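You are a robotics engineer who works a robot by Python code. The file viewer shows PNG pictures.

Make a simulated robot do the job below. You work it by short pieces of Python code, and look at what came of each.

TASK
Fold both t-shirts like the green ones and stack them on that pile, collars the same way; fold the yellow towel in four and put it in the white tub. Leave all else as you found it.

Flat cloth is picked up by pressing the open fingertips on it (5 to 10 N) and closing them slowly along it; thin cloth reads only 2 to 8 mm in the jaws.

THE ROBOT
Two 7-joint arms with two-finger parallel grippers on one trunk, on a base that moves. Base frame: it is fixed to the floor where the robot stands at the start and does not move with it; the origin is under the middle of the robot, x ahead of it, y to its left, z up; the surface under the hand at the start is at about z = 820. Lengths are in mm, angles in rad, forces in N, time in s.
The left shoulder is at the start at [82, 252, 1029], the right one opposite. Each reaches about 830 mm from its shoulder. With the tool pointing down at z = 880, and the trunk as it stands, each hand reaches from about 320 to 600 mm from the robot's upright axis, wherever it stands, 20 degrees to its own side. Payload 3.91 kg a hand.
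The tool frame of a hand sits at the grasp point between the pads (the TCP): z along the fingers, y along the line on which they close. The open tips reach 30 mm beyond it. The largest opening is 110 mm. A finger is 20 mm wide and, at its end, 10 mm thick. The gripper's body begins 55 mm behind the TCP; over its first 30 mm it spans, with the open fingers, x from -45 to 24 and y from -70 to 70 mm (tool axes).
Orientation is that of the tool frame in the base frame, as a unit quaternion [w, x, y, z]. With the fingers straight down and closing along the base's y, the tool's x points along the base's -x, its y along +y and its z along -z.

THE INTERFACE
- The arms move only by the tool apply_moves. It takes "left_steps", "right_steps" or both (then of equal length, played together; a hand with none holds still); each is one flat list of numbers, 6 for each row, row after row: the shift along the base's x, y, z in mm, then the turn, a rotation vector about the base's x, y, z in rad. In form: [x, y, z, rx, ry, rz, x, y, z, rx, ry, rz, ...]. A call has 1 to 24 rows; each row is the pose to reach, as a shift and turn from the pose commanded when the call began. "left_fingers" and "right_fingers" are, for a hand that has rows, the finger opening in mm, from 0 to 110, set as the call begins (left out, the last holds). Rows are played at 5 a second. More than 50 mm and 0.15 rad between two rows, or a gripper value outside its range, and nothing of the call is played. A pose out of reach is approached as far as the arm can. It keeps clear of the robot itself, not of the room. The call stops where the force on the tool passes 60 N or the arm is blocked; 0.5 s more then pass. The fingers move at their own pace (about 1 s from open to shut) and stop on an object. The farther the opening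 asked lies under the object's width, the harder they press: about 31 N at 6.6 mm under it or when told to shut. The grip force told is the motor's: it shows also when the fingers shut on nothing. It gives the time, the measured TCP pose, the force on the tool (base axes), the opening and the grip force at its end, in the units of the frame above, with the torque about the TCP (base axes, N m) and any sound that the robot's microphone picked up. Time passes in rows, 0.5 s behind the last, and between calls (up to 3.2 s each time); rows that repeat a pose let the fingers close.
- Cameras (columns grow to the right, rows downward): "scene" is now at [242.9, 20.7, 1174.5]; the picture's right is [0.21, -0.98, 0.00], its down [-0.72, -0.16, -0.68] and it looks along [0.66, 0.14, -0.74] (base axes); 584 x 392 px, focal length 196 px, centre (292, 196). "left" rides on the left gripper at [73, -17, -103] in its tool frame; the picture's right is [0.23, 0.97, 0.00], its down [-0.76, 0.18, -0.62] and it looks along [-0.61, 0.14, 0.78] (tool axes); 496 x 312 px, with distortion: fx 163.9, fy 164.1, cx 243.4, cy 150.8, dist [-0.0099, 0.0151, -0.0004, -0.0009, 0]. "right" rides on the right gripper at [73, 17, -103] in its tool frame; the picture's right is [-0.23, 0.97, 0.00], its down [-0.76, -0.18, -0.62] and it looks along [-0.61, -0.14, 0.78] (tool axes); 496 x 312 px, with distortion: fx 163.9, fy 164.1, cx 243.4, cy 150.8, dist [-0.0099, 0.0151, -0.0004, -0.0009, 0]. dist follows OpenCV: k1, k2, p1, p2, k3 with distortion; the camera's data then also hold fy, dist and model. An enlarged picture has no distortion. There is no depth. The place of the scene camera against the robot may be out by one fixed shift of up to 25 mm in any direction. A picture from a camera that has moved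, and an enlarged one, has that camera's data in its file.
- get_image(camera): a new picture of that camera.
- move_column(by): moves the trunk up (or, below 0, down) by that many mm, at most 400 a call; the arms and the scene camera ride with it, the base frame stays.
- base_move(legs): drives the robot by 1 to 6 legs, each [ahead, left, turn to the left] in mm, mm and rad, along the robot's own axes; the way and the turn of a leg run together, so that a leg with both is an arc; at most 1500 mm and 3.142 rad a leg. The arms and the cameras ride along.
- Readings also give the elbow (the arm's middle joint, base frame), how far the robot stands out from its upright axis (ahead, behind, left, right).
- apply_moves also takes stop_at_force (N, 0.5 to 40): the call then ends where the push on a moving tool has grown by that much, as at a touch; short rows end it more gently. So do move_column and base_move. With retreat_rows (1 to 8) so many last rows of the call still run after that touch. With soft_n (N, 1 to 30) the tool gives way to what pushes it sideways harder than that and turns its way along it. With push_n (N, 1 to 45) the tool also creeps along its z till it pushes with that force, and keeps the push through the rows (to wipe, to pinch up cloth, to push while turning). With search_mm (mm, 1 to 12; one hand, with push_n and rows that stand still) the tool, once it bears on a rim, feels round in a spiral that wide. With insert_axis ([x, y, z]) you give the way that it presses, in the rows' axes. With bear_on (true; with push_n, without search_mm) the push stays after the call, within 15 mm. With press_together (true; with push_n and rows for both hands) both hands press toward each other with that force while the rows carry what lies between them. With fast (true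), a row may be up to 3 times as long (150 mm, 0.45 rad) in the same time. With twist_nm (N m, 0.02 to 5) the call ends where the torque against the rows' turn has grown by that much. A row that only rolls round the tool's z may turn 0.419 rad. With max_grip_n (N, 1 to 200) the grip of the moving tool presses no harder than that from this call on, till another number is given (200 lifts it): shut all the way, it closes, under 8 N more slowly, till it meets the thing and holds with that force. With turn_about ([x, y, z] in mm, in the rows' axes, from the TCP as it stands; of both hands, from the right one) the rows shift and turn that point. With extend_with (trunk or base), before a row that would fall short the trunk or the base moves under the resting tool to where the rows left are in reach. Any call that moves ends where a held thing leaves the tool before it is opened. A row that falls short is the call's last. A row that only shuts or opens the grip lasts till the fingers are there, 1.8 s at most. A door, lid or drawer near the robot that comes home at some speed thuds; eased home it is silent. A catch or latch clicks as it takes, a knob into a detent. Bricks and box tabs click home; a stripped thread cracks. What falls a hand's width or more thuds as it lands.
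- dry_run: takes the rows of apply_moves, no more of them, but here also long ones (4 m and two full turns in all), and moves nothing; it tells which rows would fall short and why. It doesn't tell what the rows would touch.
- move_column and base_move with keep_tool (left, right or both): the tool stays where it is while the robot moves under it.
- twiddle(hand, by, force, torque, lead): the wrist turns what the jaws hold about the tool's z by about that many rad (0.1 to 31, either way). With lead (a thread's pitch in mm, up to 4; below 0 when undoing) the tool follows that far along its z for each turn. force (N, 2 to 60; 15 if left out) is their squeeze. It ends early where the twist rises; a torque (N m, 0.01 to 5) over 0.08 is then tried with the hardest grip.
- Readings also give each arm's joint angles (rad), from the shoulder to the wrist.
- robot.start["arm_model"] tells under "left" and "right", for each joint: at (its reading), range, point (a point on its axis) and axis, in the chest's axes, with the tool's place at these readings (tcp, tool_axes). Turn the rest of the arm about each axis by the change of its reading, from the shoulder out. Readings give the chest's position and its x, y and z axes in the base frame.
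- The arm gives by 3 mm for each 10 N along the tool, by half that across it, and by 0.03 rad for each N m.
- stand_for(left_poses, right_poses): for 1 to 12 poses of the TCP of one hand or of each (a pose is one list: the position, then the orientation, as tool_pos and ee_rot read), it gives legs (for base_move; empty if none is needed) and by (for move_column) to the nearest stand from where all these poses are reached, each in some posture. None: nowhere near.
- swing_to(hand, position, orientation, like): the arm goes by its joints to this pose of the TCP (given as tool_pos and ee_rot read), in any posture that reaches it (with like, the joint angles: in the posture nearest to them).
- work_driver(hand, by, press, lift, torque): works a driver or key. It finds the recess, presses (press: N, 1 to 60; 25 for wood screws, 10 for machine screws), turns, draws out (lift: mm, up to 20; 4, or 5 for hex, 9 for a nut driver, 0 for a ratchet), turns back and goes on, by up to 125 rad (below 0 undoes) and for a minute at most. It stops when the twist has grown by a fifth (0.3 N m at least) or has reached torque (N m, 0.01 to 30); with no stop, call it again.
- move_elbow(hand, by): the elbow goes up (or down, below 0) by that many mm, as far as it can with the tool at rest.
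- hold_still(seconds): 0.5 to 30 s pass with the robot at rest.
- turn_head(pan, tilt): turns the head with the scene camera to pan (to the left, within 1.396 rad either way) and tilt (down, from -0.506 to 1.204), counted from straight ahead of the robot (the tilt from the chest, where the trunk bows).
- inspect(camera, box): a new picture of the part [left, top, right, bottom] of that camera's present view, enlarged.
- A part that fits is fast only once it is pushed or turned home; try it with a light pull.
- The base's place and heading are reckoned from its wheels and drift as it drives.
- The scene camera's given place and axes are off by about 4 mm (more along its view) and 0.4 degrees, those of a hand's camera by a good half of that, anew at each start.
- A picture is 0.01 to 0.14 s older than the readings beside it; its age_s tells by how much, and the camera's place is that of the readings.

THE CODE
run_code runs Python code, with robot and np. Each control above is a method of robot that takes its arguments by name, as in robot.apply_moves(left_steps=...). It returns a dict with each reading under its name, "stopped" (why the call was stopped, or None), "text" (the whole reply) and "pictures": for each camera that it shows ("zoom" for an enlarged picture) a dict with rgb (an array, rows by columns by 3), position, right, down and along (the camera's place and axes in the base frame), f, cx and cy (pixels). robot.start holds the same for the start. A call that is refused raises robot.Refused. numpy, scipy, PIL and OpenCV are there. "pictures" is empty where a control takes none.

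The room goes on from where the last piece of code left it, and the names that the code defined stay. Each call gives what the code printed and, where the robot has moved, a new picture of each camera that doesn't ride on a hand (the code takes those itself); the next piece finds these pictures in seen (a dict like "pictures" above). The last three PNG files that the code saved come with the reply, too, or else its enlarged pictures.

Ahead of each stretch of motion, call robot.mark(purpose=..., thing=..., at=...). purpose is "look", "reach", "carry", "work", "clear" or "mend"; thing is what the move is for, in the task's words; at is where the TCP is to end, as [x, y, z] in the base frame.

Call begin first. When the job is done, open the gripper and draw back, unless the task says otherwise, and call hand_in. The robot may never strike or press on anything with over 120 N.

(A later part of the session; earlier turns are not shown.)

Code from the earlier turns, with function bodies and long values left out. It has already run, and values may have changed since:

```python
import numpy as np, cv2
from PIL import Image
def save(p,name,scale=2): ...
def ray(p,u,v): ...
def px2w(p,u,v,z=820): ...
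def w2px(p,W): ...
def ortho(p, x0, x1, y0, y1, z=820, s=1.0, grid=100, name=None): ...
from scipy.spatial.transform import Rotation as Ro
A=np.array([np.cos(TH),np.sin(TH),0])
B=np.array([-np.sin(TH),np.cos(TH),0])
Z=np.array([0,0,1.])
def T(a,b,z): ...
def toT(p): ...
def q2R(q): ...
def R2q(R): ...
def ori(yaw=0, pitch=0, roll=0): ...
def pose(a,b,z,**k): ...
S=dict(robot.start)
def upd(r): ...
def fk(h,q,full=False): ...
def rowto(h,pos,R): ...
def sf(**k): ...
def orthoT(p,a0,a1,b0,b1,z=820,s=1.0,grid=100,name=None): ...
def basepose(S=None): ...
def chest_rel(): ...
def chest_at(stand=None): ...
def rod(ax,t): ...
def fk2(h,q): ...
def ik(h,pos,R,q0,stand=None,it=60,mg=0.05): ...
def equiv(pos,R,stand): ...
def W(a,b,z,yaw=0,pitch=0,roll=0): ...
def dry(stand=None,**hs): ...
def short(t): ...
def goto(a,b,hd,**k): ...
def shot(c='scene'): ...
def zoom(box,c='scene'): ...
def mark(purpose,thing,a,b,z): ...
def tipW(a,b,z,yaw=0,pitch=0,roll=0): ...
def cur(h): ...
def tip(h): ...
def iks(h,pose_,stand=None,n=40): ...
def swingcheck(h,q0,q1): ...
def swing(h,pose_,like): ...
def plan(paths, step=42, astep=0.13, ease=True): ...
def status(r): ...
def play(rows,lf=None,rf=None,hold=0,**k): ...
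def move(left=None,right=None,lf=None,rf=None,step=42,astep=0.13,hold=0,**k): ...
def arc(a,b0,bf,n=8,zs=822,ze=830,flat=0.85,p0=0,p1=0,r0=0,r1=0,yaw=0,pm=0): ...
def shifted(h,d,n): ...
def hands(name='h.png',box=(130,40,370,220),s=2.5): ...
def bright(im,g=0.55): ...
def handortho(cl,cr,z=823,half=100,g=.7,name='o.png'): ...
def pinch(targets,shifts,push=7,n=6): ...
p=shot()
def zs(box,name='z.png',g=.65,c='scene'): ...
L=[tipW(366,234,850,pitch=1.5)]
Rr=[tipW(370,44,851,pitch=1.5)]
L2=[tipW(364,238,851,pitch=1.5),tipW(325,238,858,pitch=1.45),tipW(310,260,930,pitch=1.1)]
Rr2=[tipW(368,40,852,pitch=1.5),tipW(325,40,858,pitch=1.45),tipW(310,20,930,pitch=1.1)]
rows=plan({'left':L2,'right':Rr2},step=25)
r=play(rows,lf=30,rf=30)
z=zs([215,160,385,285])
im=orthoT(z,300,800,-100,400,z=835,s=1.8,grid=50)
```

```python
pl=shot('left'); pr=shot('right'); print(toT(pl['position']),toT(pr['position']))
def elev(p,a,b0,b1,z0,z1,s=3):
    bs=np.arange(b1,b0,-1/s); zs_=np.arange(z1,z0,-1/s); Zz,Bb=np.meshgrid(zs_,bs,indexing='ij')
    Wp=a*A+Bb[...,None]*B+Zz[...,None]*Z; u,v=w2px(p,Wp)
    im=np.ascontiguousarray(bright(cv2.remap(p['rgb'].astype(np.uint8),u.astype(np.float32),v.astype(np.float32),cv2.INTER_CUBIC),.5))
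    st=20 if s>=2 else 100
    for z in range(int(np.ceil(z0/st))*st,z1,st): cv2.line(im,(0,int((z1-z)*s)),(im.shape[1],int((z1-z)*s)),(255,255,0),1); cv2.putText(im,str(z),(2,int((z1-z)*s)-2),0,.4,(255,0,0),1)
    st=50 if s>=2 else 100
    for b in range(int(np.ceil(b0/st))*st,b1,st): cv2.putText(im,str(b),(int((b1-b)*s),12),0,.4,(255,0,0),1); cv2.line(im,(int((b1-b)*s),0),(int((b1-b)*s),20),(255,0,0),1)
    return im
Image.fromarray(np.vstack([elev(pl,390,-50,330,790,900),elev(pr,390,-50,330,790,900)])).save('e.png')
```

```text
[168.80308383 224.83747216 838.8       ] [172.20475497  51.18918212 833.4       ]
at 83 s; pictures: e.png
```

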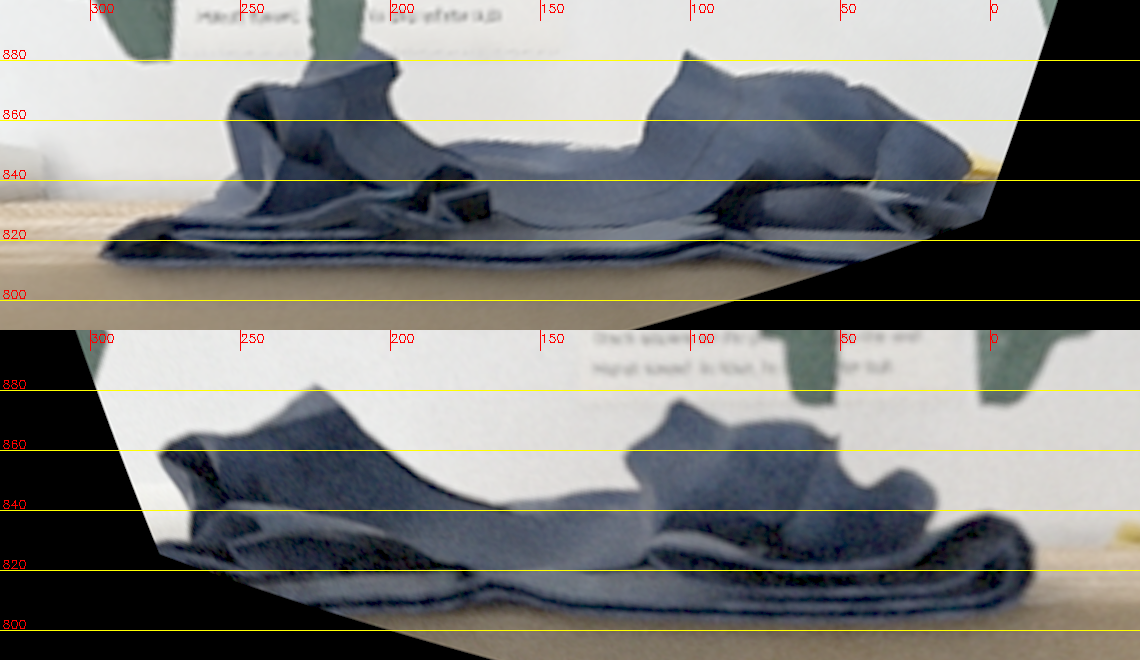

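```python
def pair(a,b,z,phi,d,pl,pr,yl=0,yr=np.pi,rl=0,rr=0):
    Rz=Ro.from_rotvec(Z*phi); c=T(a,b,z); out=[]
    for s,y,pt,ro in ((1,yl,pl,rl),(-1,yr,pr,rr)):
        R=Rz*ori(y,pt,ro); out.append((c+s*d*Rz.apply(B)-R.apply([0,0,30]),R))
    return out
def dry2(seq):
    L=[equiv(*x[0],st) for x,st in seq]; Rr=[equiv(*x[1],st) for x,st in seq]
    return short(dry(left=L,right=Rr))
def rf2t(st,x,y): return st[0]+x*np.cos(st[2])-y*np.sin(st[2]), st[1]+x*np.sin(st[2])+y*np.cos(st[2])
for st in [(0,430,-0.8),(40,480,-1.0),(80,540,-1.2),(100,560,-1.35)]:
  for pl,pr in [(0.2,-0.2),(0.4,-0.4),(0.4,-0.1)]:
    h=st[2]
    seq=[([tipW(*rf2t(st,480,200),1000,yaw=h-0.8),tipW(*rf2t(st,430,-200),1000,yaw=h+0.3)],st)]
    seq+=[([tipW(*rf2t(st,600,90),950,yaw=h-1.6),tipW(*rf2t(st,380,-60),950,yaw=h+0.5)],st)]
    seq+=[(pair(430,137,850,-np.pi,90,pl,pr),st),(pair(350,137,830,-np.pi,90,pl,pr),st),(pair(400,150,1000,-np.pi,90,pl,pr),st)]
    ca,cb=rf2t(st,500,0)
    for f in np.linspace(0,1,5):
        seq+=[(pair(ca,cb,1190,-np.pi*(1-f)+h*f,90,pl,pr*(1-f)+0.4*f),st)]
    print(st,pl,pr,dry2(seq))
```

```text
(0, 430, -0.8) 0.2 -0.2 left hand row 1, 2, 3, 6, 7 row 1: joint 4, 6 at its end (1 is at the shoulder); short by 236.0 mm and 1.484 rad | right hand row 1, 2, 3, 7, 10 row 1: joint 4, 6 at its end (1 is at the shoulder); short by 203.0 mm and 1.344 rad
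(0, 430, -0.8) 0.4 -0.4 left hand row 1, 2, 3, 6, 7 row 1: joint 4, 6 at its end (1 is at the shoulder); short by 236.0 mm and 1.484 rad | right hand row 1, 2, 3, 10 row 1: joint 4, 6 at its end (1 is at the shoulder); short by 203.0 mm and 1.344 rad
(0, 430, -0.8) 0.4 -0.1 left hand row 1, 2, 3, 4, 6, 7 row 1: joint 4, 6 at its end (1 is at the shoulder); short by 236.0 mm and 1.484 rad | right hand row 1, 2, 3, 4, 10 row 1: joint 4, 6 at its end (1 is at the shoulder); short by 203.0 mm and 1.344 rad
(40, 480, -1.0) 0.2 -0.2 left hand row 1, 2, 3, 4, 6, 7 row 1: joint 4, 6 at its end (1 is at the shoulder); short by 236.0 mm and 1.484 rad | right hand row 1, 2, 3, 4, 10 row 1: joint 4, 6 at its end (1 is at the shoulder); short by 203.0 mm and 1.344 rad
(40, 480, -1.0) 0.4 -0.4 left hand row 1, 2, 3, 4, 6, 7 row 1: joint 4, 6 at its end (1 is at the shoulder); short by 236.0 mm and 1.484 rad | right hand row 1, 2, 3, 4, 10 row 1: joint 4, 6 at its end (1 is at the shoulder); short by 203.0 mm and 1.344 rad
(40, 480, -1.0) 0.4 -0.1 left hand row 1, 2, 3, 4, 6, 7 row 1: joint 4, 6 at its end (1 is at the shoulder); short by 236.0 mm and 1.484 rad | right hand row 1, 2, 3, 4, 10 row 1: joint 4, 6 at its end (1 is at the shoulder); short by 203.0 mm and 1.344 rad
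(80, 540, -1.2) 0.2 -0.2 left hand row 1, 2, 3, 4, 6, 7 row 1: joint 4, 6 at its end (1 is at the shoulder); short by 236.0 mm and 1.484 rad | right hand row 1, 2, 3, 4, 10 row 1: joint 4, 6 at its end (1 is at the shoulder); short by 203.0 mm and 1.344 rad
(80, 540, -1.2) 0.4 -0.4 left hand row 1, 2, 3, 4, 5 row 1: joint 4, 6 at its end (1 is at the shoulder); short by 236.0 mm and 1.484 rad | right hand row 1, 2, 3, 5, 10 row 1: joint 4, 6 at its end (1 is at the shoulder); short by 203.0 mm and 1.344 rad
(80, 540, -1.2) 0.4 -0.1 left hand row 1, 2, 3, 4, 5 row 1: joint 4, 6 at its end (1 is at the shoulder); short by 236.0 mm and 1.484 rad | right hand row 1, 2, 3, 4, 5, 10 row 1: joint 4, 6 at its end (1 is at the shoulder); short by 203.0 mm and 1.344 rad
(100, 560, -1.35) 0.2 -0.2 left hand row 1, 2, 3, 4, 5, 6 row 1: joint 4, 6 at its end (1 is at the shoulder); short by 236.0 mm and 1.484 rad | right hand row 1, 2, 3, 5, 10 row 1: joint 4, 6 at its end (1 is at the shoulder); short by 203.0 mm and 1.344 rad
(100, 560, -1.35) 0.4 -0.4 left hand row 1, 2, 3, 4, 5, 6 row 1: joint 4, 6 at its end (1 is at the shoulder); short by 236.0 mm and 1.484 rad | right hand row 1, 2, 3, 10 row 1: joint 4, 6 at its end (1 is at the shoulder); short by 203.0 mm and 1.344 rad
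(100, 560, -1.35) 0.4 -0.1 left hand row 1, 2, 3, 4, 5, 6 row 1: joint 4, 6 at its end (1 is at the shoulder); short by 236.0 mm and 1.484 rad | right hand row 1, 2, 3, 4, 5, 10 row 1: joint 4, 6 at its end (1 is at the shoulder); short by 203.0 mm and 1.344 rad
at 83 s; pictures: scene
```

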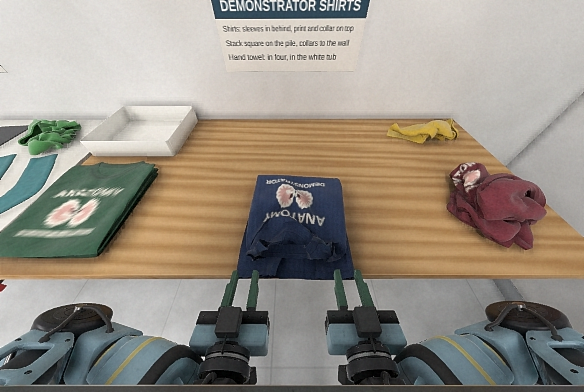

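```python
for h in ['left','right']: print(h,S[h+'_joint angles'],toT(S[h+'_elbow']).round(),tip(h).round())
L=[tipW(380,240,900,pitch=1.3),tipW(470,240,915,pitch=1.0),tipW(490,238,905,pitch=.55),tipW(450,236,875,pitch=.2),tipW(425,234,848,pitch=.1),tipW(335,236,840,pitch=.1)]
Rr=[tipW(380,40,900,pitch=1.3),tipW(470,50,915,pitch=1.0),tipW(490,60,905,pitch=.55),tipW(450,66,875,pitch=.2),tipW(425,68,848,pitch=.1),tipW(335,66,840,pitch=.1)]
print(short(dry(left=L,right=Rr)))
def iktrace(h,poses,stand=None,q=None):
    q=np.array(S[h+'_joint angles']) if q is None else q
    for p in poses:
        q,e,el=ik(h,*p,q,stand,mg=0.0); print('  ',q.round(2),round(e),toT(el).round())
    return q
iktrace('left',L)
```

```text
left [1.112, 0.499, -1.801, 2.512, -0.885, -2.009, 1.384] [204. 527. 873.] [315. 242. 875.]
right [1.129, 0.536, -1.82, 2.51, -0.883, -1.988, 1.421] [ 204. -255.  880.] [319.  34. 872.]
ok
   [ 1.23  0.53 -1.61  2.48 -0.62 -1.91  1.38] 0 [233. 536. 901.]
   [ 1.37  0.52 -1.23  2.32  0.05 -1.79  1.29] 0 [271. 534. 940.]
   [ 1.45  0.42 -1.    2.07  0.61 -1.89  1.16] 0 [298. 506. 960.]
   [ 1.44  0.37 -0.95  1.95  0.9  -2.01  1.18] 0 [300. 492. 954.]
   [ 1.39  0.38 -0.97  1.95  0.95 -2.    1.21] 0 [291. 493. 942.]
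   [ 1.37  0.46 -1.11  2.25  1.02 -2.01  1.5 ] 0 [278. 518. 939.]
at 83 s; pictures: scene
```

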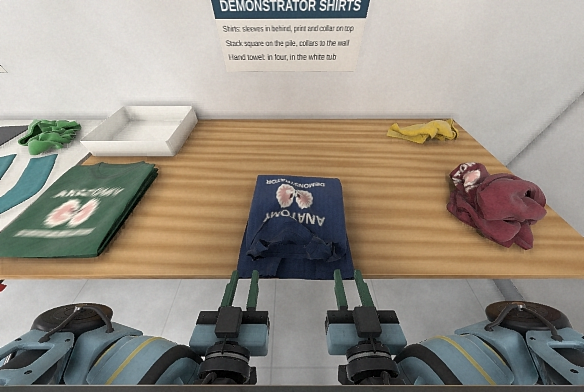

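```python
mark('mend','blue t-shirt',335,236,875)
L=[tipW(375,240,902,pitch=1.3),tipW(465,240,915,pitch=1.0),tipW(485,236,905,pitch=.55),tipW(450,232,872,pitch=.2),tipW(420,230,850,pitch=.1)]
Rr=[tipW(375,40,902,pitch=1.3),tipW(465,50,915,pitch=1.0),tipW(485,60,905,pitch=.55),tipW(450,66,872,pitch=.2),tipW(420,68,850,pitch=.1)]
r=move(left=L,right=Rr,lf=14,rf=34)
if not r['stopped']:
    r=move(left=[tipW(375,232,848,pitch=.1),tipW(335,238,845,pitch=.1),tipW(325,270,885,pitch=.1)],right=[tipW(375,66,848,pitch=.1),tipW(335,58,845,pitch=.1),tipW(325,15,885,pitch=.1)],step=18)
z=zs([215,160,385,285]); hands(box=(60,0,430,230))
```

```text
t=86.1  l: tip [419.7 229.7 850.3] F [0.1 0.3 0.1] gap 13.6 | r: tip [419.4  68.2 849.9] F [ 0.2 -0.3  0.2] gap 34.0 |  left joints allow a turn about the tool's z of: [4.363, -1.745] right joints allow a turn about the tool's z of: [1.745, -4.363]
t=88.7  l: tip [325.1 270.1 884. ] F [-0.3  0.4  0.2] gap 13.6 | r: tip [324.8  14.  884.7] F [0.4 0.1 0.3] gap 34.0 |  left joints allow a turn about the tool's z of: [4.712, -1.396] right joints allow a turn about the tool's z of: [1.396, -4.712]
at 89 s; pictures: scene, z.png, h.png
```

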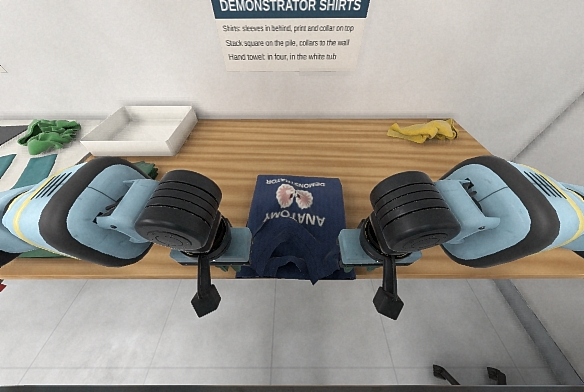

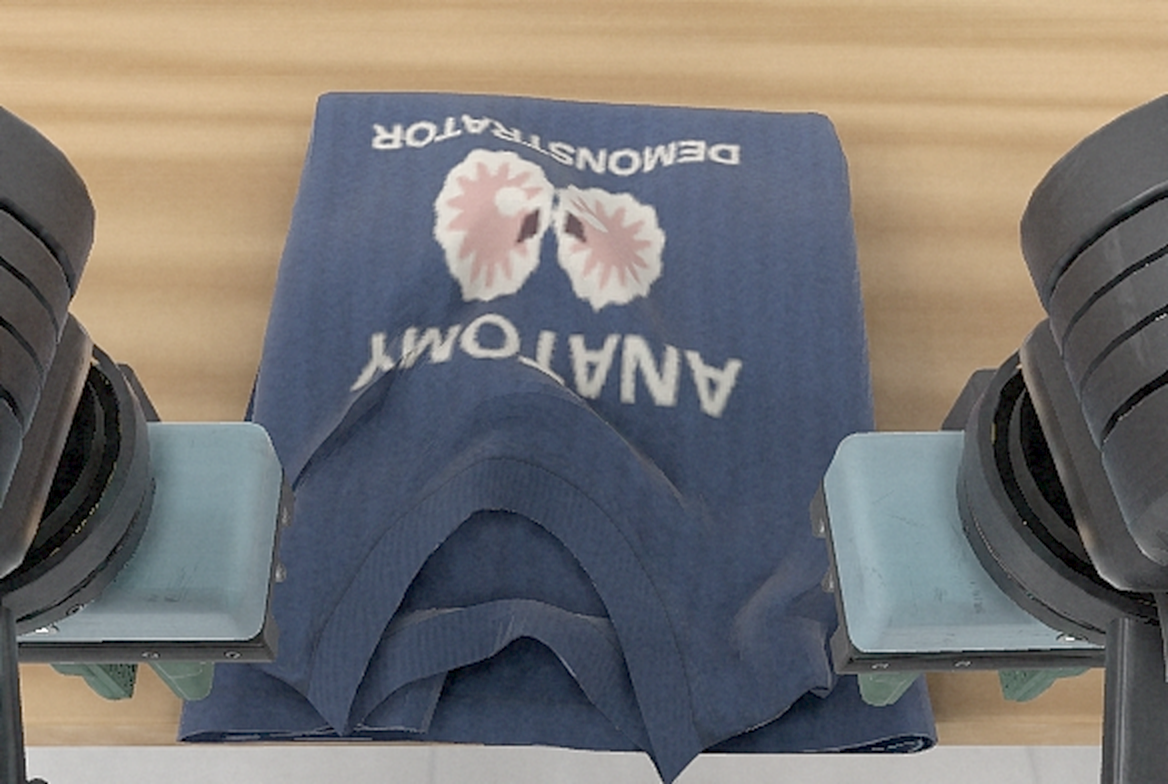

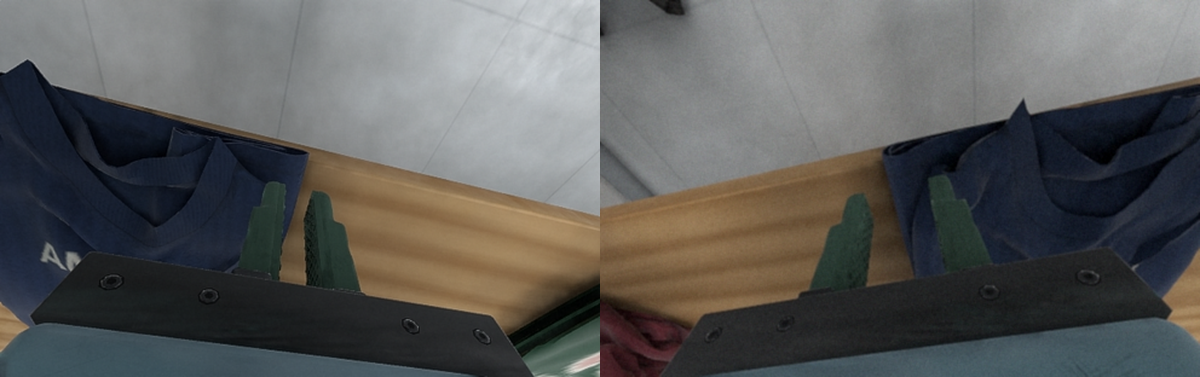

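```python
def crossed(st,pl,pr,zt=1190,xr=500,show=False):
    h=st[2]
    seq=[([tipW(*rf2t(st,500,170),930,yaw=h-0.8),tipW(*rf2t(st,400,-150),930,yaw=h+0.3,pitch=.1)],st)]
    seq+=[([tipW(*rf2t(st,590,60),920,yaw=h-1.7),tipW(*rf2t(st,390,-30),920,yaw=h+0.6,pitch=.2)],st)]
    seq+=[(pair(365,137,870,-np.pi,92,pl,pr),st),(pair(365,137,825,-np.pi,92,pl,pr),st)]
    ca,cb=rf2t(st,xr,0)
    seq+=[(pair((365+ca)/2,(137+cb)/2,1000,-np.pi*0.9+h*0.1,85,pl,pr),st)]
    for f in np.linspace(0.3,1,5):
        seq+=[(pair(ca,cb,zt,-np.pi*(1-f)+h*f,85,pl,pr*(1-f)+0.4*f),st)]
    if show:
        iktrace('left',[x[0] for x,_ in seq],st); iktrace('right',[x[1] for x,_ in seq],st)
    return dry2(seq)
for st in [(0,430,-0.8),(40,480,-1.0),(80,540,-1.2)]:
  for pl,pr in [(0.2,-0.2),(0.4,-0.4),(0.5,-0.2),(0.2,-0.5)]:
    print(st,pl,pr,crossed(st,pl,pr))
crossed((40,480,-1.0),.4,-.4,show=True)
```

```text
(0, 430, -0.8) 0.2 -0.2 right hand row 10 row 10: joint 1, 7 at its end (1 is at the shoulder); short by 5.0 mm and 1.222 rad
(0, 430, -0.8) 0.4 -0.4 right hand row 10 row 10: joint 1, 7 at its end (1 is at the shoulder); short by 4.0 mm and 1.222 rad
(0, 430, -0.8) 0.5 -0.2 right hand row 10 row 10: joint 1, 7 at its end (1 is at the shoulder); short by 5.0 mm and 1.222 rad
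(0, 430, -0.8) 0.2 -0.5 right hand row 10 row 10: joint 1, 7 at its end (1 is at the shoulder); short by 5.0 mm and 1.222 rad
(40, 480, -1.0) 0.2 -0.2 right hand row 10 row 10: joint 1, 7 at its end (1 is at the shoulder); short by 4.0 mm and 1.204 rad
(40, 480, -1.0) 0.4 -0.4 right hand row 10 row 10: joint 1, 7 at its end (1 is at the shoulder); short by 4.0 mm and 1.222 rad
(40, 480, -1.0) 0.5 -0.2 right hand row 10 row 10: joint 1, 7 at its end (1 is at the shoulder); short by 4.0 mm and 1.204 rad
(40, 480, -1.0) 0.2 -0.5 right hand row 10 row 10: joint 1, 7 at its end (1 is at the shoulder); short by 3.0 mm and 1.222 rad
(80, 540, -1.2) 0.2 -0.2 right hand row 10 row 10: joint 1, 7 at its end (1 is at the shoulder); short by 3.0 mm and 1.222 rad
(80, 540, -1.2) 0.4 -0.4 right hand row 10 row 10: joint 1, 7 at its end (1 is at the shoulder); short by 3.0 mm and 1.222 rad
(80, 540, -1.2) 0.5 -0.2 right hand row 10 row 10: joint 1, 7 at its end (1 is at the shoulder); short by 3.0 mm and 1.222 rad
(80, 540, -1.2) 0.2 -0.5 right hand row 10 row 10: joint 1, 7 at its end (1 is at the shoulder); short by 3.0 mm and 1.222 rad
   [ 1.94  0.67 -1.34  1.83  1.52 -1.74  0.35] 1 [ 593.  422. 1099.]
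   [ 1.99  0.24 -1.41  1.25  1.46 -1.69 -0.7 ] 0 [ 509.  306. 1107.]
   [ 1.79  0.36 -1.3   1.34  1.66 -1.54 -1.19] 0 [ 532.  342. 1047.]
   [ 1.73  0.35 -1.33  1.3   1.62 -1.47 -1.24] 0 [ 527.  344. 1026.]
   [ 1.99  0.29 -1.21  1.27  1.73 -1.64 -0.91] 0 [ 521.  317. 1114.]
   [ 2.35  0.15 -1.14  0.95  1.78 -1.79 -0.54] 1 [ 476.  303. 1232.]
   [ 2.35  0.3  -1.16  1.22  1.73 -1.72 -0.09] 0 [ 514.  334. 1229.]
   [ 2.38  0.4  -1.2   1.44  1.68 -1.71  0.37] 0 [ 536.  361. 1235.]
   [ 2.44  0.44 -1.25  1.61  1.64 -1.77  0.84] 0 [ 541.  377. 1249.]
   [ 2.5   0.42 -1.29  1.7   1.65 -1.86  1.3 ] 0 [ 532.  379. 1267.]
   [ 1.89  0.76 -1.3   2.24  1.53 -1.68  1.14] 0 [-176.  -42. 1088.]
   [ 1.89  0.44 -1.36  2.17  1.39 -1.61  1.08] 1 [ -69.  -35. 1077.]
   [ 1.82  0.04 -1.53  1.89  1.06 -1.4   0.84] 0 [  51.   23. 1048.]
   [ 1.76  0.04 -1.6   1.86  0.98 -1.34  0.83] 0 [  46.   27. 1024.]
   [ 2.03  0.23 -1.3   1.98  1.46 -1.47  0.52] 0 [  -2.  -17. 1124.]
   [ 2.38  0.21 -1.09  1.55  1.95 -1.94 -0.12] 0 [  -9.    3. 1243.]
   [ 2.47  0.24 -1.2   1.52  2.   -2.01 -0.57] 0 [ -21.    8. 1265.]
   [ 2.55  0.28 -1.32  1.54  1.95 -2.   -1.03] 0 [ -38.   13. 1285.]
   [ 2.53  0.32 -1.3   1.61  1.79 -1.99 -1.44] 0 [ -51.    4. 1278.]
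   [ 2.48  0.4  -1.26  1.69  1.63 -1.88 -1.85] 0 [ -71.   -9. 1263.]
at 89 s; pictures: scene
```

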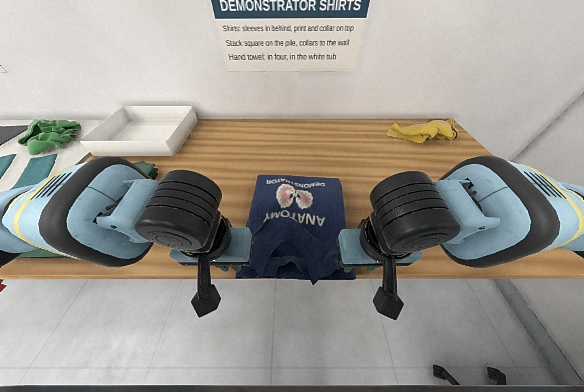

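```python
handortho((400,210),(400,60),z=835,half=100)
for st in [(-20,300,-0.4),(-20,370,-0.6),(-40,145,0)]:
  for pl,pr in [(0.3,-0.3),(0.5,-0.5)]:
    print(st,pl,pr,crossed(st,pl,pr))
for sa in [0,40,80]:
  for pr in [0.0,0.2]:
    st=(sa,750,0)
    seq=[([tipW(sa+450,880,1000),tipW(sa+450,600,1000,yaw=1.5)],st),(pair(sa+480,750,1100,0,88,0.2,0.1,yr=3.1),st),(pair(sa+480,750,1190,0,85,0.4,0.3,yr=3.1),st),(pair(380,750,1170,0,85,0.4,0.3,yr=3.1),st),(pair(520,750,1030,0,85,0.3,0.2,yr=3.1),st),(pair(680,750,860,0,85,0.3,pr,yr=3.1),st)]
    print(sa,pr,dry2(seq))
```

```text
(-20, 300, -0.4) 0.3 -0.3 right hand row 10 row 10: joint 1, 7 at its end (1 is at the shoulder); short by 6.0 mm and 1.222 rad
(-20, 300, -0.4) 0.5 -0.5 right hand row 10 row 10: joint 1, 7 at its end (1 is at the shoulder); short by 5.0 mm and 1.222 rad
(-20, 370, -0.6) 0.3 -0.3 right hand row 10 row 10: joint 1, 7 at its end (1 is at the shoulder); short by 5.0 mm and 1.222 rad
(-20, 370, -0.6) 0.5 -0.5 right hand row 10 row 10: joint 1, 7 at its end (1 is at the shoulder); short by 5.0 mm and 1.222 rad
(-40, 145, 0) 0.3 -0.3 left hand row 3, 6 row 3: the arm would meet the other arm; short by 34.0 mm and 0.227 rad | right hand row 3, 6, 10 row 3: the arm would meet the other arm; short by 7.0 mm and 0.035 rad
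(-40, 145, 0) 0.5 -0.5 left hand row 6, 7 row 6: the arm would meet the robot's body; short by 44.0 mm and 0.122 rad | right hand row 10 row 10: joint 1, 7 at its end (1 is at the shoulder); short by 8.0 mm and 1.222 rad
0 0.0 left hand row 4 row 4: the arm would meet the robot's body; short by 64.0 mm and 0.0 rad | right hand row 4 row 4: the arm would meet the robot's body; short by 44.0 mm and 0.0 rad
0 0.2 left hand row 4 row 4: the arm would meet the robot's body; short by 64.0 mm and 0.0 rad | right hand row 4 row 4: the arm would meet the robot's body; short by 44.0 mm and 0.0 rad
40 0.0 left hand row 4, 5 row 4: the arm would meet the robot's body; short by 106.0 mm and 0.0 rad | right hand row 4 row 4: the arm would meet the robot's body; short by 94.0 mm and 0.0 rad
40 0.2 left hand row 4, 5 row 4: the arm would meet the robot's body; short by 106.0 mm and 0.0 rad | right hand row 4 row 4: the arm would meet the robot's body; short by 94.0 mm and 0.0 rad
80 0.0 left hand row 4, 5 row 4: the arm would meet the robot's body; short by 147.0 mm and 0.0 rad | right hand row 4, 5 row 4: the arm would meet the robot's body; short by 136.0 mm and 0.0 rad
80 0.2 left hand row 4, 5 row 4: the arm would meet the robot's body; short by 147.0 mm and 0.0 rad | right hand row 4, 5 row 4: the arm would meet the robot's body; short by 136.0 mm and 0.0 rad
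at 89 s; pictures: scene, o.png
```

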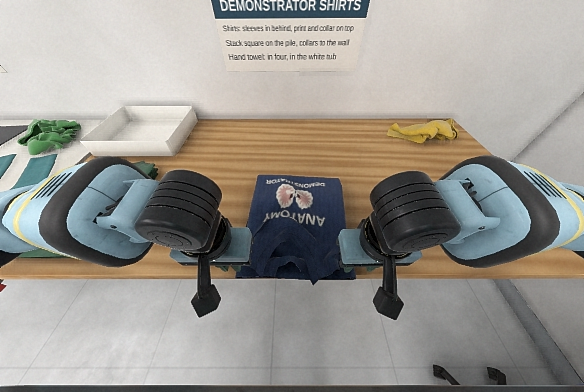

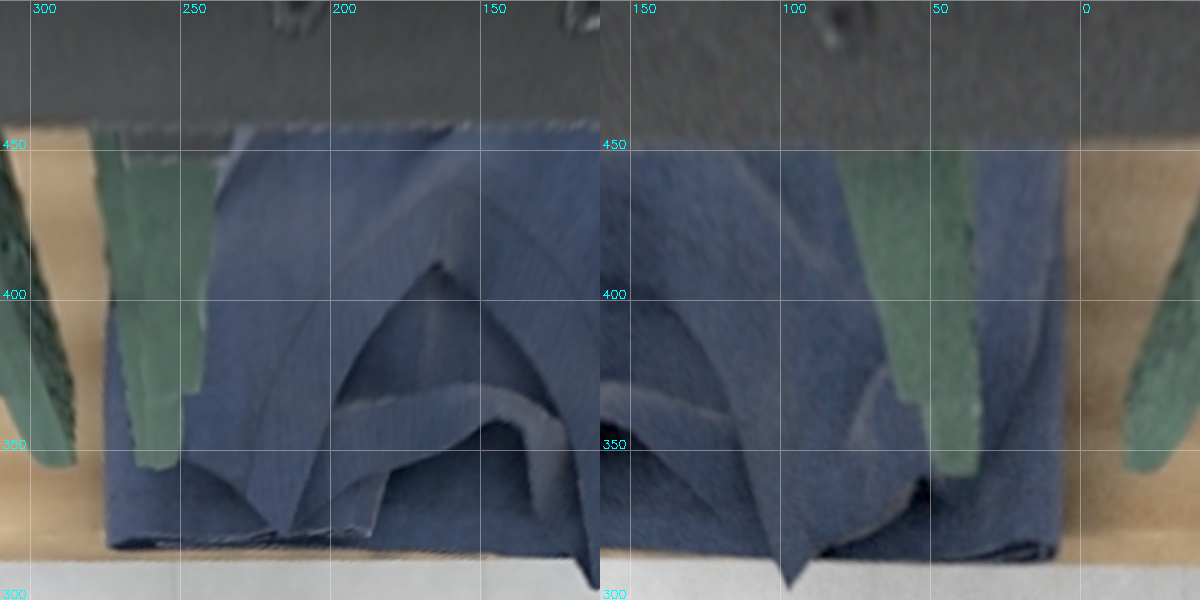

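```python
for sa in [-60,-30]:
 for d,ro in [(68,0.15),(68,0.3),(75,0.15)]:
    st=(sa,750,0)
    pp=lambda a,z,pl,pr,r_: (pair(a,750,z,0,d,pl,pr,yr=3.1,rl=-r_,rr=r_),st)
    seq=[([tipW(sa+450,880,1000),tipW(sa+450,600,1000,yaw=1.5)],st),(pair(sa+480,750,1100,0,100,0.2,0.1,yr=3.1),st),pp(sa+480,1190,.3,.2,.35),pp(380,1160,.3,.2,.35),pp(520,1030,.3,.2,.3),pp(675,860,.4,.35,ro)]
    print(sa,d,ro,dry2(seq))
def crossed(st,pl,pr,d=68,zt=1190,xr=490,ro=.3):
    h=st[2]
    seq=[([tipW(*rf2t(st,500,170),930,yaw=h-0.8),tipW(*rf2t(st,400,-150),930,yaw=h+0.3,pitch=.1)],st)]
    seq+=[([tipW(*rf2t(st,590,60),920,yaw=h-1.7),tipW(*rf2t(st,390,-30),920,yaw=h+0.6,pitch=.2)],st)]
    seq+=[(pair(372,137,870,-np.pi,87,pl,pr),st),(pair(372,137,828,-np.pi,87,pl,pr),st),(pair(372,137,828,-np.pi,d,pl,pr),st)]
    ca,cb=rf2t(st,xr,0)
    seq+=[(pair((372+ca)/2,(137+cb)/2,1000,-np.pi*0.9+h*0.1,d,pl,pr,rl=-.1,rr=.1),st)]
    for f in np.linspace(0.3,0.93,5):
        seq+=[(pair(ca,cb,zt,-np.pi*(1-f)+h*f,d,pl,pr*(1-f)+0.2*f,rl=-ro,rr=ro),st)]
    return dry2(seq)
for st in [(-20,370,-0.6),(0,430,-0.8),(40,480,-1.0)]:
  for pl,pr in [(0.25,-0.1),(0.35,-0.2),(0.45,-0.25)]:
    print(st,pl,pr,crossed(st,pl,pr))
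```

```text
-60 68 0.15 ok
-60 68 0.3 ok
-60 75 0.15 ok
-30 68 0.15 ok
-30 68 0.3 ok
-30 75 0.15 ok
(-20, 370, -0.6) 0.25 -0.1 left hand row 7, 8 row 7: the arm would meet the robot's body; short by 44.0 mm and 0.122 rad | right hand row 7, 8, 9 row 7: the arm would meet the robot's body; short by 12.0 mm and 0.035 rad
(-20, 370, -0.6) 0.35 -0.2 left hand row 7 row 7: the arm would meet the robot's body; short by 27.0 mm and 0.07 rad | right hand row 7, 8, 9 row 7: the arm would meet the robot's body; short by 14.0 mm and 0.035 rad
(-20, 370, -0.6) 0.45 -0.25 left hand row 7 row 7: joint 6 at its end (1 is at the shoulder); short by 7.0 mm and 0.017 rad | right hand row 7, 8, 9 row 7: the arm would meet the robot's body; short by 15.0 mm and 0.035 rad
(0, 430, -0.8) 0.25 -0.1 left hand row 7 row 7: joint 6 at its end (1 is at the shoulder); short by 19.0 mm and 0.052 rad | right hand row 7, 8, 9 row 7: the arm would meet the robot's body; short by 12.0 mm and 0.035 rad
(0, 430, -0.8) 0.35 -0.2 right hand row 7, 8 row 7: the arm would meet the robot's body; short by 14.0 mm and 0.035 rad
(0, 430, -0.8) 0.45 -0.25 right hand row 7, 8 row 7: the arm would meet the robot's body; short by 14.0 mm and 0.035 rad
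(40, 480, -1.0) 0.25 -0.1 right hand row 7, 8 row 7: the arm would meet the robot's body; short by 14.0 mm and 0.035 rad
(40, 480, -1.0) 0.35 -0.2 right hand row 7, 8 row 7: the arm would meet the robot's body; short by 10.0 mm and 0.017 rad
(40, 480, -1.0) 0.45 -0.25 right hand row 7, 8 row 7: the arm would meet the robot's body; short by 9.0 mm and 0.017 rad
at 89 s; pictures: scene
```

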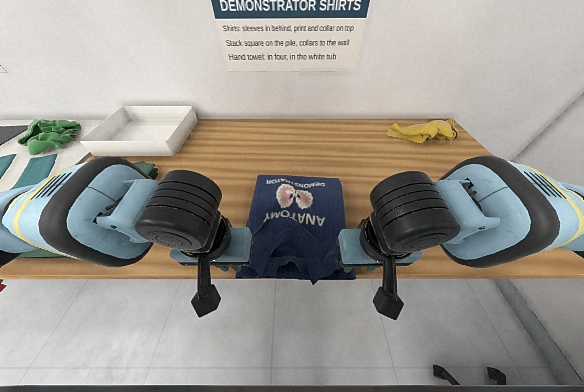

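```python
print(crossed((10,440,-0.85),0.35,-0.2,zt=1170,xr=535))
mark('reach','blue t-shirt',372,50,860)
r=goto(10,440,-0.85)
p=shot(); im=orthoT(p,250,750,-100,400,z=830,s=1.8,grid=50); Image.fromarray(bright(im,.7)).save('o.png')
```

```text
left hand row 7, 8 row 7: joint 6 at its end (1 is at the shoulder); short by 48.0 mm and 0.14 rad
stand [ 13.  435.2] -0.872 None
at 92 s; pictures: scene, o.png
```

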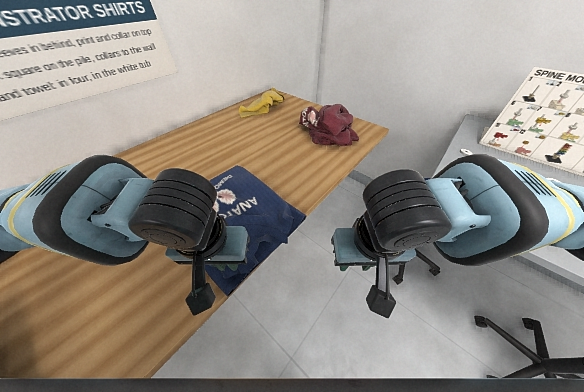

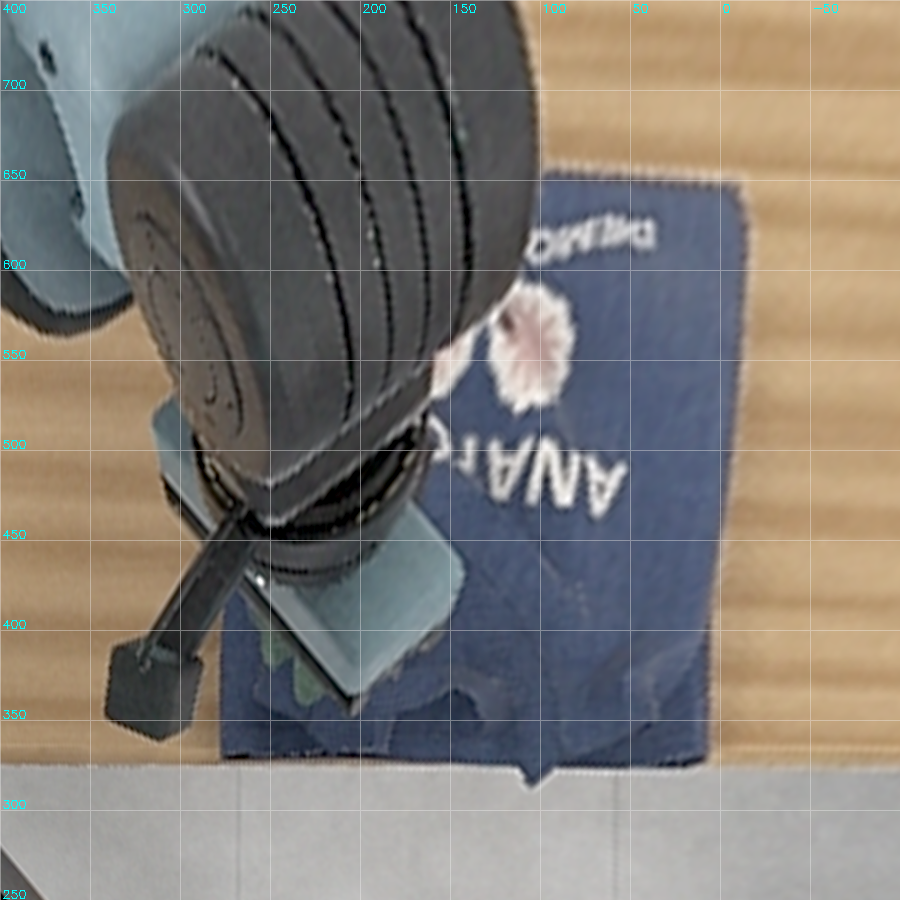

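```python
PL,PR=0.35,-0.2
g=pair(374,137,862,-np.pi,87,PL,PR)
L=[tipW(440,150,895,yaw=-1.9,pitch=-.15),tipW(405,62,885,yaw=-2.8,pitch=-.3),g[0]]
Rr=[tipW(230,150,895,yaw=-0.5,pitch=.15),tipW(330,215,885,yaw=-0.12,pitch=.2),g[1]]
rows=plan({'left':L,'right':Rr}); print(len(rows['left']),short(dry(**{h:rows[h][:24] for h in rows})))
if short(dry(**{h:rows[h][:24] for h in rows}))=='ok':
    r=play(rows,lf=44,rf=44)
    handortho((380,60),(380,220),z=833,half=80)
```

```text
18 ok
t=96.2  l: tip [373.9  49.9 861.8] F [-0.3 -0.  -0.2] gap 43.6 | r: tip [373.4 224.2 861.5] F [-0.2  0.   0.6] gap 44.0 |  left joints allow a turn about the tool's z of: [1.745, -4.189] right joints allow a turn about the tool's z of: [2.443, -3.84]
at 96 s; pictures: scene, o.png
```

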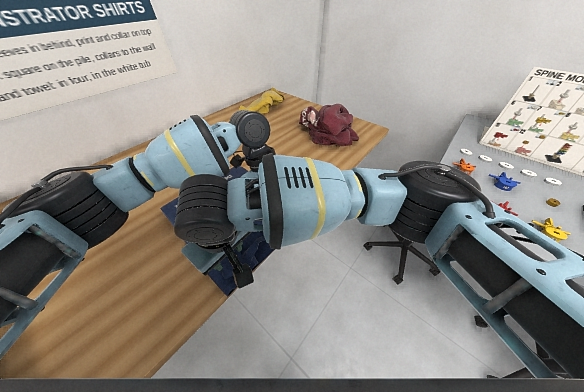

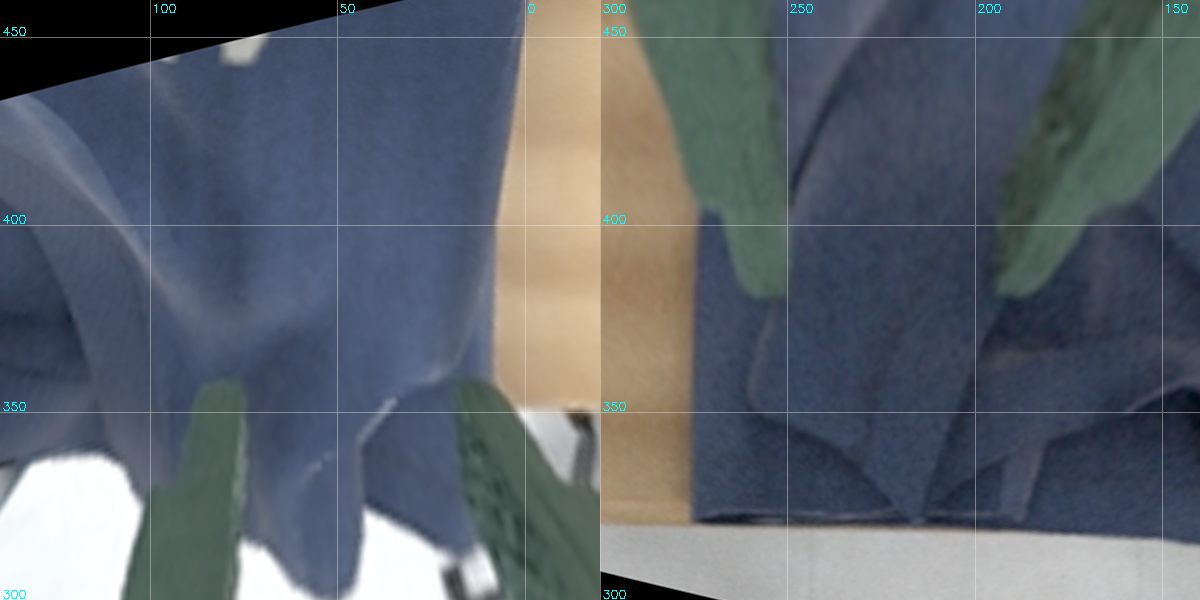

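```python
mark('reach','blue t-shirt',378,46,858)
r=pinch({'left':tipW(370,46,836,yaw=-np.pi,pitch=-PL),'right':tipW(376,225,835,pitch=-PR)},{'left':(0,18,0),'right':(0,-18,0)},push=8)
hands()
```

```text
t=98.0  l: tip [367.2  45.5 829.1] F [ 1.4 -0.9  6.4] gap 43.6 | r: tip [378.  224.8 828.8] F [-0.9 -0.3  7.1] gap 44.0 |  left joints allow a turn about the tool's z of: [1.571, -4.189] right joints allow a turn about the tool's z of: [2.618, -2.618]
t=99.6  l: tip [365.2  62.5 828.8] F [ 0.5 -3.1  9.6] gap 7.2 | r: tip [378.4 208.6 828.8] F [-0.4  2.1  7.4] gap 6.4 |  left joints allow a turn about the tool's z of: [1.745, -4.189] right joints allow a turn about the tool's z of: [2.618, -2.618]
at 100 s; pictures: scene, h.png
```

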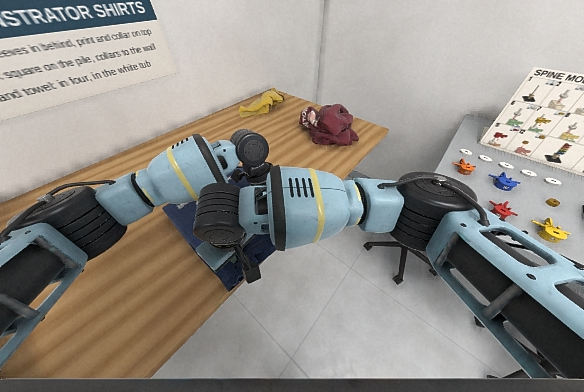

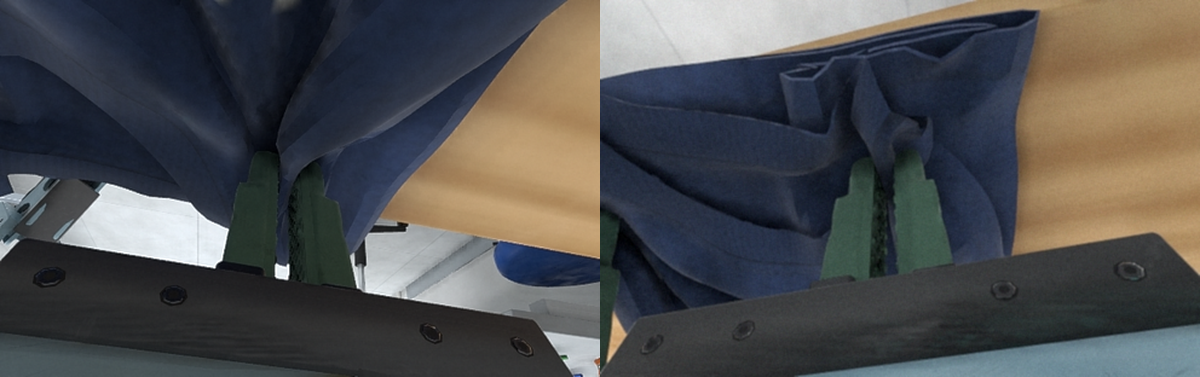

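```python
mark('carry','blue t-shirt',385,62,910)
r=move(left=[tipW(375,62.5,878,yaw=-np.pi,pitch=-PL)],right=[tipW(388,208.6,878,pitch=-PR)],step=20)
hands(box=(60,0,430,230)); z=zs([170,170,330,300])
```

```text
t=101.4  l: tip [375.1  63.4 873.1] F [-0.3 -0.1 -0.3] gap 6.8 | r: tip [388.4 206.6 875. ] F [ 0.1 -0.2 -0.1] gap 4.8 |  left joints allow a turn about the tool's z of: [1.745, -4.189] right joints allow a turn about the tool's z of: [2.443, -2.443]
at 102 s; pictures: scene, h.png, z.png
```

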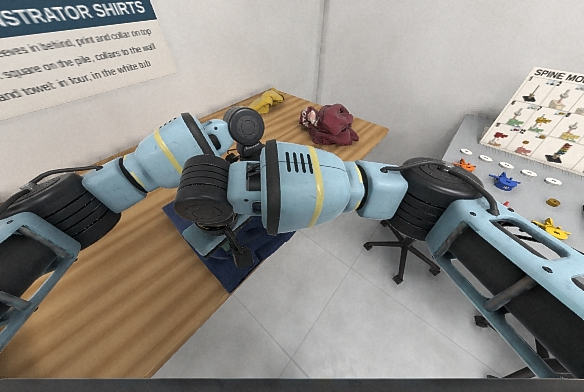

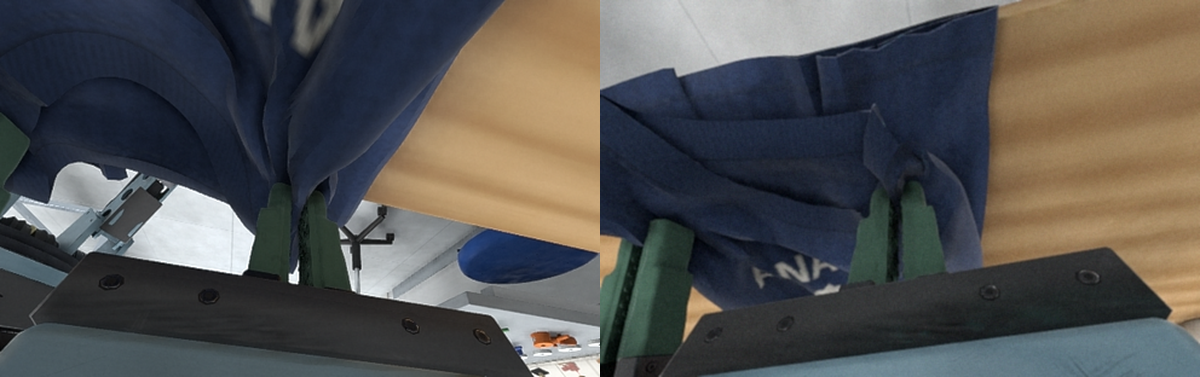

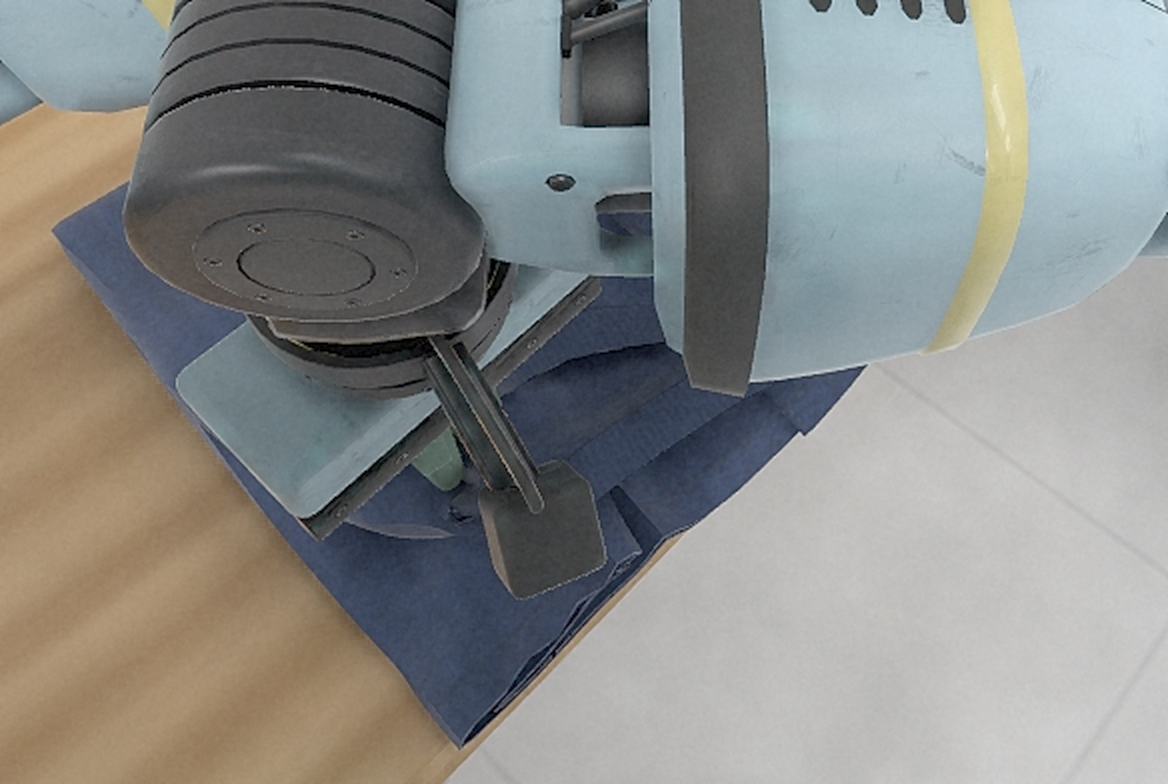

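```python
mark('mend','blue t-shirt',378,44,858)
r=move(left=[tipW(363,62.5,832,yaw=-np.pi,pitch=-PL)],right=[tipW(372,208.6,831,pitch=-PR)],step=20)
r=play({h:[cur(h)] for h in ['left','right']},hold=3,push_n=5)
r=play({'left':shifted('left',(0,-20,0),3),'right':shifted('right',(0,22,0),3)},hold=1,lf=48,rf=48,push_n=5)
r=move(left=[tipW(368,34,868,yaw=-np.pi,pitch=-PL,roll=0.1)],right=[tipW(376,246,868,pitch=-PR,roll=-0.1)],lf=57,rf=57)
handortho((380,50),(380,235),z=830,half=80); hands(box=(60,0,430,230))
```

```text
t=103.0  l: tip [363.5  62.9 832.9] F [ 0.2 -0.3  1.4] gap 6.8 | r: tip [371.8 208.7 831.9] F [ 1.1 -0.2  2.9] gap 4.8 |  left joints allow a turn about the tool's z of: [1.745, -4.189] right joints allow a turn about the tool's z of: [2.618, -2.793]
t=104.2  l: tip [363.2  62.9 830.4] F [ 0.9 -0.2  2.8] gap 6.8 | r: tip [372.1 208.7 830.5] F [ 0.5 -0.3  4.9] gap 4.8 |  left joints allow a turn about the tool's z of: [1.745, -4.189] right joints allow a turn about the tool's z of: [2.618, -2.618]
t=105.5  l: tip [361.6  43.4 829.2] F [-0.4  1.1  2.5] gap 47.8 | r: tip [372.4 230.6 828.3] F [-0.  -1.   1.6] gap 48.0 |  left joints allow a turn about the tool's z of: [1.571, -4.189] right joints allow a turn about the tool's z of: [2.618, -3.84]
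t=106.5  l: tip [368.   33.9 867.1] F [-0.5 -0.4  0. ] gap 56.8 | r: tip [375.6 246.4 867.1] F [ 0.2 -0.3  0.2] gap 57.2 |  left joints allow a turn about the tool's z of: [1.571, -4.189] right joints allow a turn about the tool's z of: [1.92, -3.316]
at 106 s; pictures: scene, o.png, h.png
```

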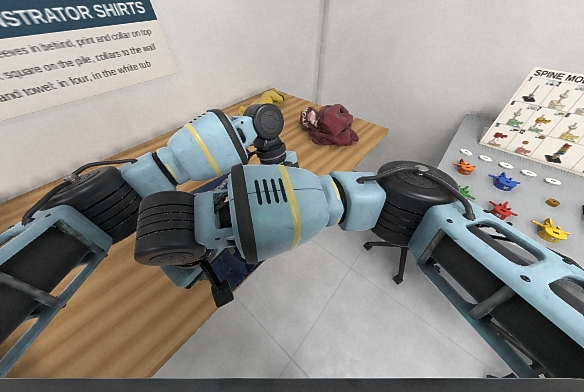

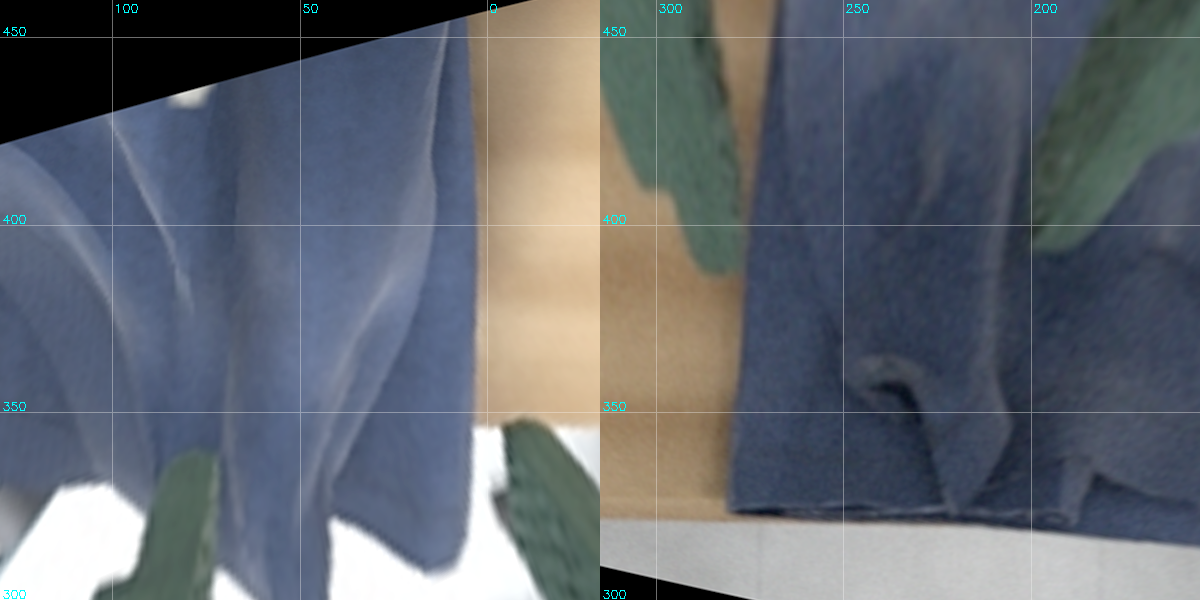

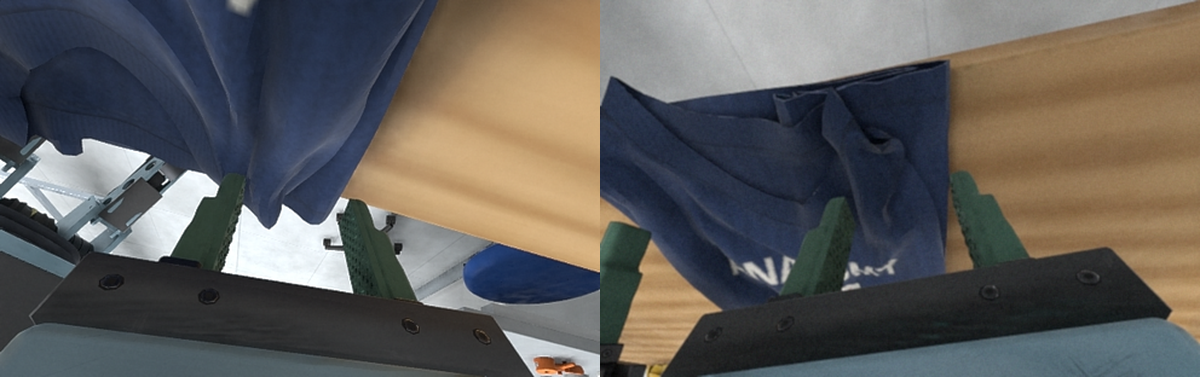

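```python
r=pinch({'left':tipW(368,25,832,yaw=-np.pi,pitch=-PL,roll=0.11),'right':tipW(378,254,831,pitch=-PR,roll=-0.11)},{'left':(0,23,-2),'right':(0,-23,-2)},push=9)
hands()
```

```text
t=108.0  l: tip [364.9  25.7 825.3] F [ 2.3 -1.3  9.2] gap 57.0 | r: tip [379.  253.  825.2] F [-1.7 -0.7  8.5] gap 57.2 |  left joints allow a turn about the tool's z of: [1.571, -4.363] right joints allow a turn about the tool's z of: [2.443, -2.967]
t=109.8  l: tip [364.8  47.5 827.8] F [-0.4 -0.2 10. ] gap 9.0 | r: tip [379.7 233.  827.7] F [0.7 2.  8.9] gap 8.6 |  left joints allow a turn about the tool's z of: [1.571, -4.189] right joints allow a turn about the tool's z of: [2.618, -4.014]
at 110 s; pictures: scene, h.png
```

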